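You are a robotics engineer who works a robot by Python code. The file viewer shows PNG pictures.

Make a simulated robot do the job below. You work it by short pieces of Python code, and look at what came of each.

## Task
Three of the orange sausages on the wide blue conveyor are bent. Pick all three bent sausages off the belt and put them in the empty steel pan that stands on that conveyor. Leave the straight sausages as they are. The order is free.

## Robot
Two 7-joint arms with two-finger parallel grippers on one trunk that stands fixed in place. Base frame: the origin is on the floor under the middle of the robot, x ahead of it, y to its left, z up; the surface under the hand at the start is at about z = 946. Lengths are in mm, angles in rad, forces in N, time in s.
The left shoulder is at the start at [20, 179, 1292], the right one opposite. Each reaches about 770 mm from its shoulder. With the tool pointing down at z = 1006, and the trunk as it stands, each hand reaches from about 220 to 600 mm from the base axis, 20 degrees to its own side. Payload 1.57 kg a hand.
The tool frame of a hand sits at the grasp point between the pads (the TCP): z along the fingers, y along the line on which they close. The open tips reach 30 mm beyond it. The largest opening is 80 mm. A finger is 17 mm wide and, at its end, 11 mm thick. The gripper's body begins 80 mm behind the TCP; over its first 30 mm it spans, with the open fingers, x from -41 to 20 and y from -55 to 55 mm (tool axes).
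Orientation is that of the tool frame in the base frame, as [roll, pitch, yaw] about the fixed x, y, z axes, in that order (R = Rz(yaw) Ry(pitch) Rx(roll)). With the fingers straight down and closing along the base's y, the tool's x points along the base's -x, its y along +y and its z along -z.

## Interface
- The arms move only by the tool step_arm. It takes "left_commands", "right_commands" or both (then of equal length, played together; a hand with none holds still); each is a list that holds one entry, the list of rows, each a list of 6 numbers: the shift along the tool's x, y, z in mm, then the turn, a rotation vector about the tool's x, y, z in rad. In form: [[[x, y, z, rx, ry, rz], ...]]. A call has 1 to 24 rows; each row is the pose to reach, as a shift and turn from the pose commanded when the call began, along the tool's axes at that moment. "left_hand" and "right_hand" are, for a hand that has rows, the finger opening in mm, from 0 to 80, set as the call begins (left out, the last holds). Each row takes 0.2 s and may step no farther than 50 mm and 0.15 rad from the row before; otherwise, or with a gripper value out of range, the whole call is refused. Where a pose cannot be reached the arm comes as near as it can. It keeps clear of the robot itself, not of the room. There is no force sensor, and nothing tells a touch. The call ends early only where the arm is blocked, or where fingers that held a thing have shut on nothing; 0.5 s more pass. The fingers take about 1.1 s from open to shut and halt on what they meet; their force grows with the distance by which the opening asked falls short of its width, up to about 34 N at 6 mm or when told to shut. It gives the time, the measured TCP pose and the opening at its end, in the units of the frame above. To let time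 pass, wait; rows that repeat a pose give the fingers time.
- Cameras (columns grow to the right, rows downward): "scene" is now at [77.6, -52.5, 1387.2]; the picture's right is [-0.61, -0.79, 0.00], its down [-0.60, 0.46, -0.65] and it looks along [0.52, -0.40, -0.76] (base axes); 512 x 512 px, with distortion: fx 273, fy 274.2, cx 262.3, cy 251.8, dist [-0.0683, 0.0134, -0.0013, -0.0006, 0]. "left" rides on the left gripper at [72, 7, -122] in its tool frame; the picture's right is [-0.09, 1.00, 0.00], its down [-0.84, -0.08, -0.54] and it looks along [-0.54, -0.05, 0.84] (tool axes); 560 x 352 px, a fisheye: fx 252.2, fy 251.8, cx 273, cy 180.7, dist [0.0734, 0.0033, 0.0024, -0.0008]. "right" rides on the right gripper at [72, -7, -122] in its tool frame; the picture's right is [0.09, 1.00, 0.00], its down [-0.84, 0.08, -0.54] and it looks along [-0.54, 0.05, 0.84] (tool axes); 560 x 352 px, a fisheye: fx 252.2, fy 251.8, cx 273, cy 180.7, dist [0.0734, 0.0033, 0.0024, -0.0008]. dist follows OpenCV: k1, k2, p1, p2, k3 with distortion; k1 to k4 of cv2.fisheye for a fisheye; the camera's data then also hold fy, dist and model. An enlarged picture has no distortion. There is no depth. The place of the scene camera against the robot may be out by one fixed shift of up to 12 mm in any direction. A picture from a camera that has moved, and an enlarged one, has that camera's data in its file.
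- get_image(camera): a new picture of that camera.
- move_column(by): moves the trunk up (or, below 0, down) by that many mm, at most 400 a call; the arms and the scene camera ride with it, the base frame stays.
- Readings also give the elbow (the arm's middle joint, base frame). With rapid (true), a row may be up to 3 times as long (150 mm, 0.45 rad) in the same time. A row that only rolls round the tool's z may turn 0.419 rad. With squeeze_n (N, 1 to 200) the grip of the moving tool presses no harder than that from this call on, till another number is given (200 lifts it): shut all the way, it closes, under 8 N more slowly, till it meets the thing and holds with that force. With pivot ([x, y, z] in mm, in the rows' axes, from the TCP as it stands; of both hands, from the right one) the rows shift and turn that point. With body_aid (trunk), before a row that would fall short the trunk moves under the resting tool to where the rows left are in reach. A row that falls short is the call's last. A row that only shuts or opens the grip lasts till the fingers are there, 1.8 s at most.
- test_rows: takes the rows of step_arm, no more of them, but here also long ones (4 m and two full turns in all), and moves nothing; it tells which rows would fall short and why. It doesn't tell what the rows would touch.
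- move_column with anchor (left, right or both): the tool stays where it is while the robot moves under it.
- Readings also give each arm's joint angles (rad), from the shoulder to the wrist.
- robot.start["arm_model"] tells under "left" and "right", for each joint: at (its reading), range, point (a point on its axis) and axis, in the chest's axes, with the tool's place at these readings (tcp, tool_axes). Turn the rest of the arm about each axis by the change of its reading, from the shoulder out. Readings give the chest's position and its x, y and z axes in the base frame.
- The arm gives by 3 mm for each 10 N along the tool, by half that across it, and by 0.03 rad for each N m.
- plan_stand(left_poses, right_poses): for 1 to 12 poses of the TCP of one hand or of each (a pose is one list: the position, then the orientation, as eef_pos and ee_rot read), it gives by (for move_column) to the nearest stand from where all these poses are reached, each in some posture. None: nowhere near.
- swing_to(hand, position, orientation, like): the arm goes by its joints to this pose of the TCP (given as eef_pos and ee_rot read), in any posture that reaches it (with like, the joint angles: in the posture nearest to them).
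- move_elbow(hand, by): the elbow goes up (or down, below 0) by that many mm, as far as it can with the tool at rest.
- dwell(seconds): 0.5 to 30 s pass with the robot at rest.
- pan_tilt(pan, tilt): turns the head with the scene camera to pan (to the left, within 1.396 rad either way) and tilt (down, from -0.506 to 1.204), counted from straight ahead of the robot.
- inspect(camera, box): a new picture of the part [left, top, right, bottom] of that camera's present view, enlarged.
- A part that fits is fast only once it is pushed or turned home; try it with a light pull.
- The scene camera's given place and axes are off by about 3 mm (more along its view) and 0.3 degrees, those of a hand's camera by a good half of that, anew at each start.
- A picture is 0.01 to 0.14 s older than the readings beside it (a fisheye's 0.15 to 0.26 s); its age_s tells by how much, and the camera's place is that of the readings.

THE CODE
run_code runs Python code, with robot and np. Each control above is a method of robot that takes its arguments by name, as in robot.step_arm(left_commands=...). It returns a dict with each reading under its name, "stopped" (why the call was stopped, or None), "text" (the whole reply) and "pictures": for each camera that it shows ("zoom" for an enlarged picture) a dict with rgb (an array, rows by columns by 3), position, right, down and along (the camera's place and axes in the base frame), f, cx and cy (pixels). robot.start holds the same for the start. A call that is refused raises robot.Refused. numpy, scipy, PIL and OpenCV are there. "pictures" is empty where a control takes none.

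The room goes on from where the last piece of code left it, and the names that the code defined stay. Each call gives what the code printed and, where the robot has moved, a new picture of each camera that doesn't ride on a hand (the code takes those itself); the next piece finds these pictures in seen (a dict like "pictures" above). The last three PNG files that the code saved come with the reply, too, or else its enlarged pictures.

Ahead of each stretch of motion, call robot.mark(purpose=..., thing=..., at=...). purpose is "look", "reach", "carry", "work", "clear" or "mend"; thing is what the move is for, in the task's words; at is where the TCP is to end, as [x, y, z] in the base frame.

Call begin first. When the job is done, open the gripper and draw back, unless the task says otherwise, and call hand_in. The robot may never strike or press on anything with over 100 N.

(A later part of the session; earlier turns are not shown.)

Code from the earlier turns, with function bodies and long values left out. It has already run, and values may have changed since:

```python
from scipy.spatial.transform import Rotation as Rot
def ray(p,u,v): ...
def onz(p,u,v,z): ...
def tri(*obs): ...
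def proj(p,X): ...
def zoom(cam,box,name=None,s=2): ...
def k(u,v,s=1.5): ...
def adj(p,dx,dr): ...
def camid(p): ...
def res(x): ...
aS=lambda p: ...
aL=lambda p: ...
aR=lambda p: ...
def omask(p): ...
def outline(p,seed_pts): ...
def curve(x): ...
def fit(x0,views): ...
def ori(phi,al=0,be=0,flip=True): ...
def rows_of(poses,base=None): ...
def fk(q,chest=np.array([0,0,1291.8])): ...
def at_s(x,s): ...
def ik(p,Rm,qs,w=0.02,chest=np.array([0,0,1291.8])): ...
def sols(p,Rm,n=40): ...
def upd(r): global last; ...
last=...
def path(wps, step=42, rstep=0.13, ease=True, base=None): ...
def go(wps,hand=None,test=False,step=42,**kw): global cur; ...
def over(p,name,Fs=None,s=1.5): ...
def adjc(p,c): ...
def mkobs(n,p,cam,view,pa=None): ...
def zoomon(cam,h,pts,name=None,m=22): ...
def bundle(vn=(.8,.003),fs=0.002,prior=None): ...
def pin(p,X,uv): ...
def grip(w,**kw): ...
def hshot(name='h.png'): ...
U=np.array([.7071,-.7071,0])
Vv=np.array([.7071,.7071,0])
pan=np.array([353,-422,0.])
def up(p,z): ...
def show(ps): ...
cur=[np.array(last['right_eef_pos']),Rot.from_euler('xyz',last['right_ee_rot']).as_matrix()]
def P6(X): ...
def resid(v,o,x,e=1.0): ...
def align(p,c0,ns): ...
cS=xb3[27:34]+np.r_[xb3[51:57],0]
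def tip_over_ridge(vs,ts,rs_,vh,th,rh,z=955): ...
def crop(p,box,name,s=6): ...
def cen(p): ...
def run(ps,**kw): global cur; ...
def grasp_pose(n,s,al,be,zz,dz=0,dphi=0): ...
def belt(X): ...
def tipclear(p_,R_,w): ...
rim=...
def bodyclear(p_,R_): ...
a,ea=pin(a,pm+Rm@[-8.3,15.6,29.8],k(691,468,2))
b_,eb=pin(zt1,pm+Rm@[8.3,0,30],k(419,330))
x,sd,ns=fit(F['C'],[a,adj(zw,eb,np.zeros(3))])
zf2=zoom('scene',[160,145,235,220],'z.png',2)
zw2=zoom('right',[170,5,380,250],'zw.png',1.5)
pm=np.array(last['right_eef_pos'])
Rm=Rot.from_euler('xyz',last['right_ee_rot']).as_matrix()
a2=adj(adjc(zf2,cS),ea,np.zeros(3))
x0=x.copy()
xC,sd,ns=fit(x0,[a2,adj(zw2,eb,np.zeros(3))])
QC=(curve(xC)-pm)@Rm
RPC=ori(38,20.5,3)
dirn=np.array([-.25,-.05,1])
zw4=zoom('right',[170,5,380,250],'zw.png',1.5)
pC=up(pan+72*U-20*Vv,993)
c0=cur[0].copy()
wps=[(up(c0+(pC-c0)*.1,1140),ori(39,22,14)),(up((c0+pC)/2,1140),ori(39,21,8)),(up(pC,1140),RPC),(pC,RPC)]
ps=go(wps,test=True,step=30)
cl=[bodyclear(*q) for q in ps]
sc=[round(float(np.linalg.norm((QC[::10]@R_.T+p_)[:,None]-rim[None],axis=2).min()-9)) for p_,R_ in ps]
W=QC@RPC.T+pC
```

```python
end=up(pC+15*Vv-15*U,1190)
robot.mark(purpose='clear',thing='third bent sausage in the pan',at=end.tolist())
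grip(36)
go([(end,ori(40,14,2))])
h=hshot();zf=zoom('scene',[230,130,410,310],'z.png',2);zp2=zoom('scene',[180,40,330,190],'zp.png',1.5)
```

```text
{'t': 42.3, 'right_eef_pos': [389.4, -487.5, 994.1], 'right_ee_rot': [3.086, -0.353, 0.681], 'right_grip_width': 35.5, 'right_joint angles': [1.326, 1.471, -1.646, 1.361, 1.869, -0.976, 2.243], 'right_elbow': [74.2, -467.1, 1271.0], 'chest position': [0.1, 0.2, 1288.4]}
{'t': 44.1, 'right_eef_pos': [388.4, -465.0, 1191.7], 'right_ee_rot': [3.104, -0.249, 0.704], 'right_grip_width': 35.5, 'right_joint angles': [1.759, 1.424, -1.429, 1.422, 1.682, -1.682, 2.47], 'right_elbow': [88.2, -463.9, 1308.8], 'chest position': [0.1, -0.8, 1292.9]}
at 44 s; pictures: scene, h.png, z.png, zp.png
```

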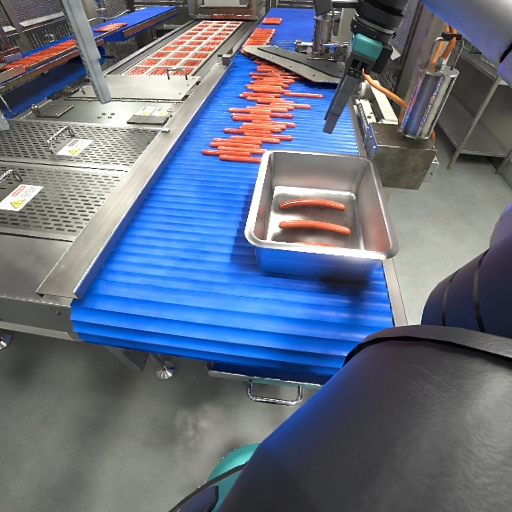

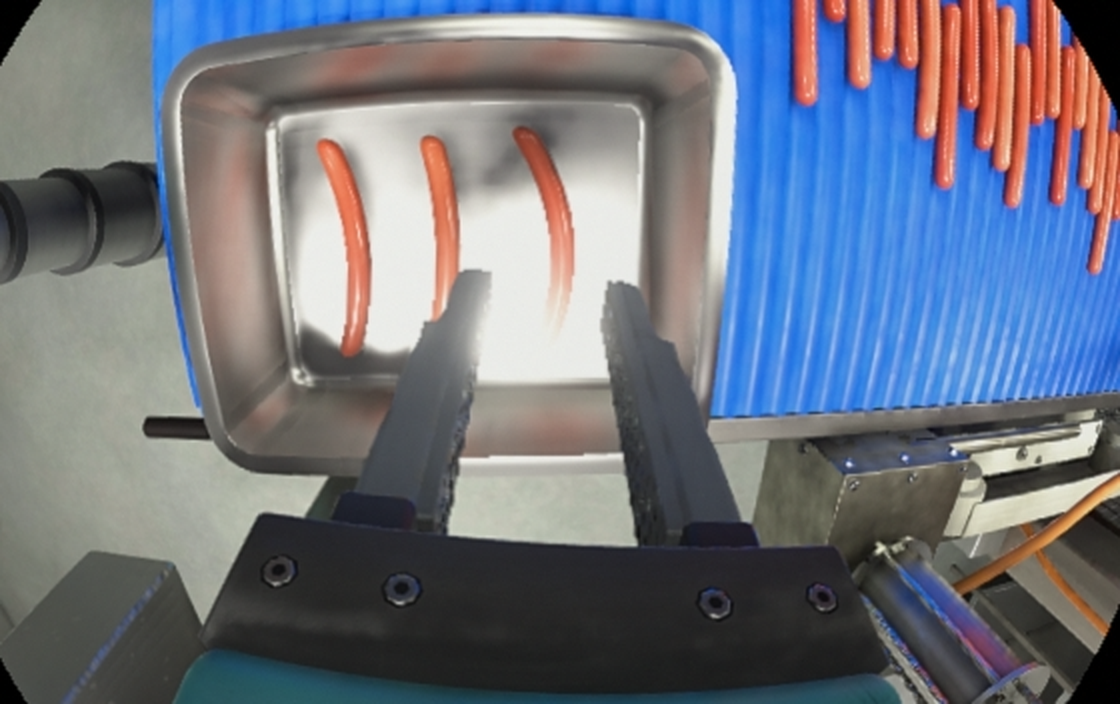

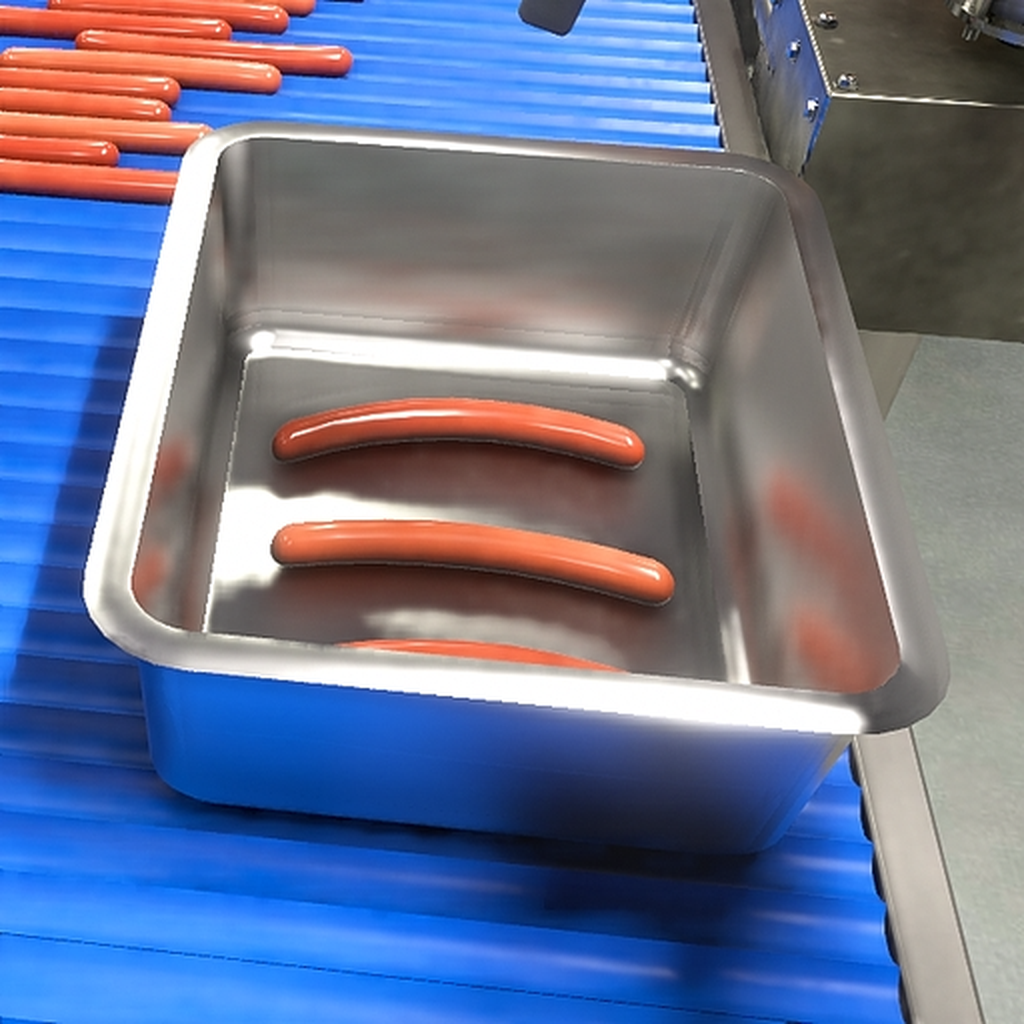

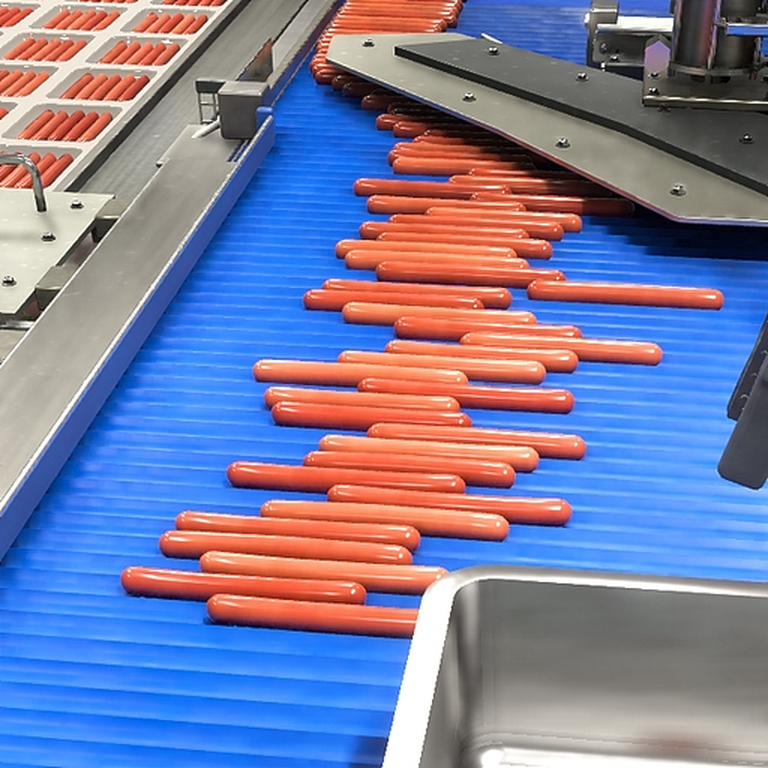

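Request:
hand_in()

```text
Handed in.
```

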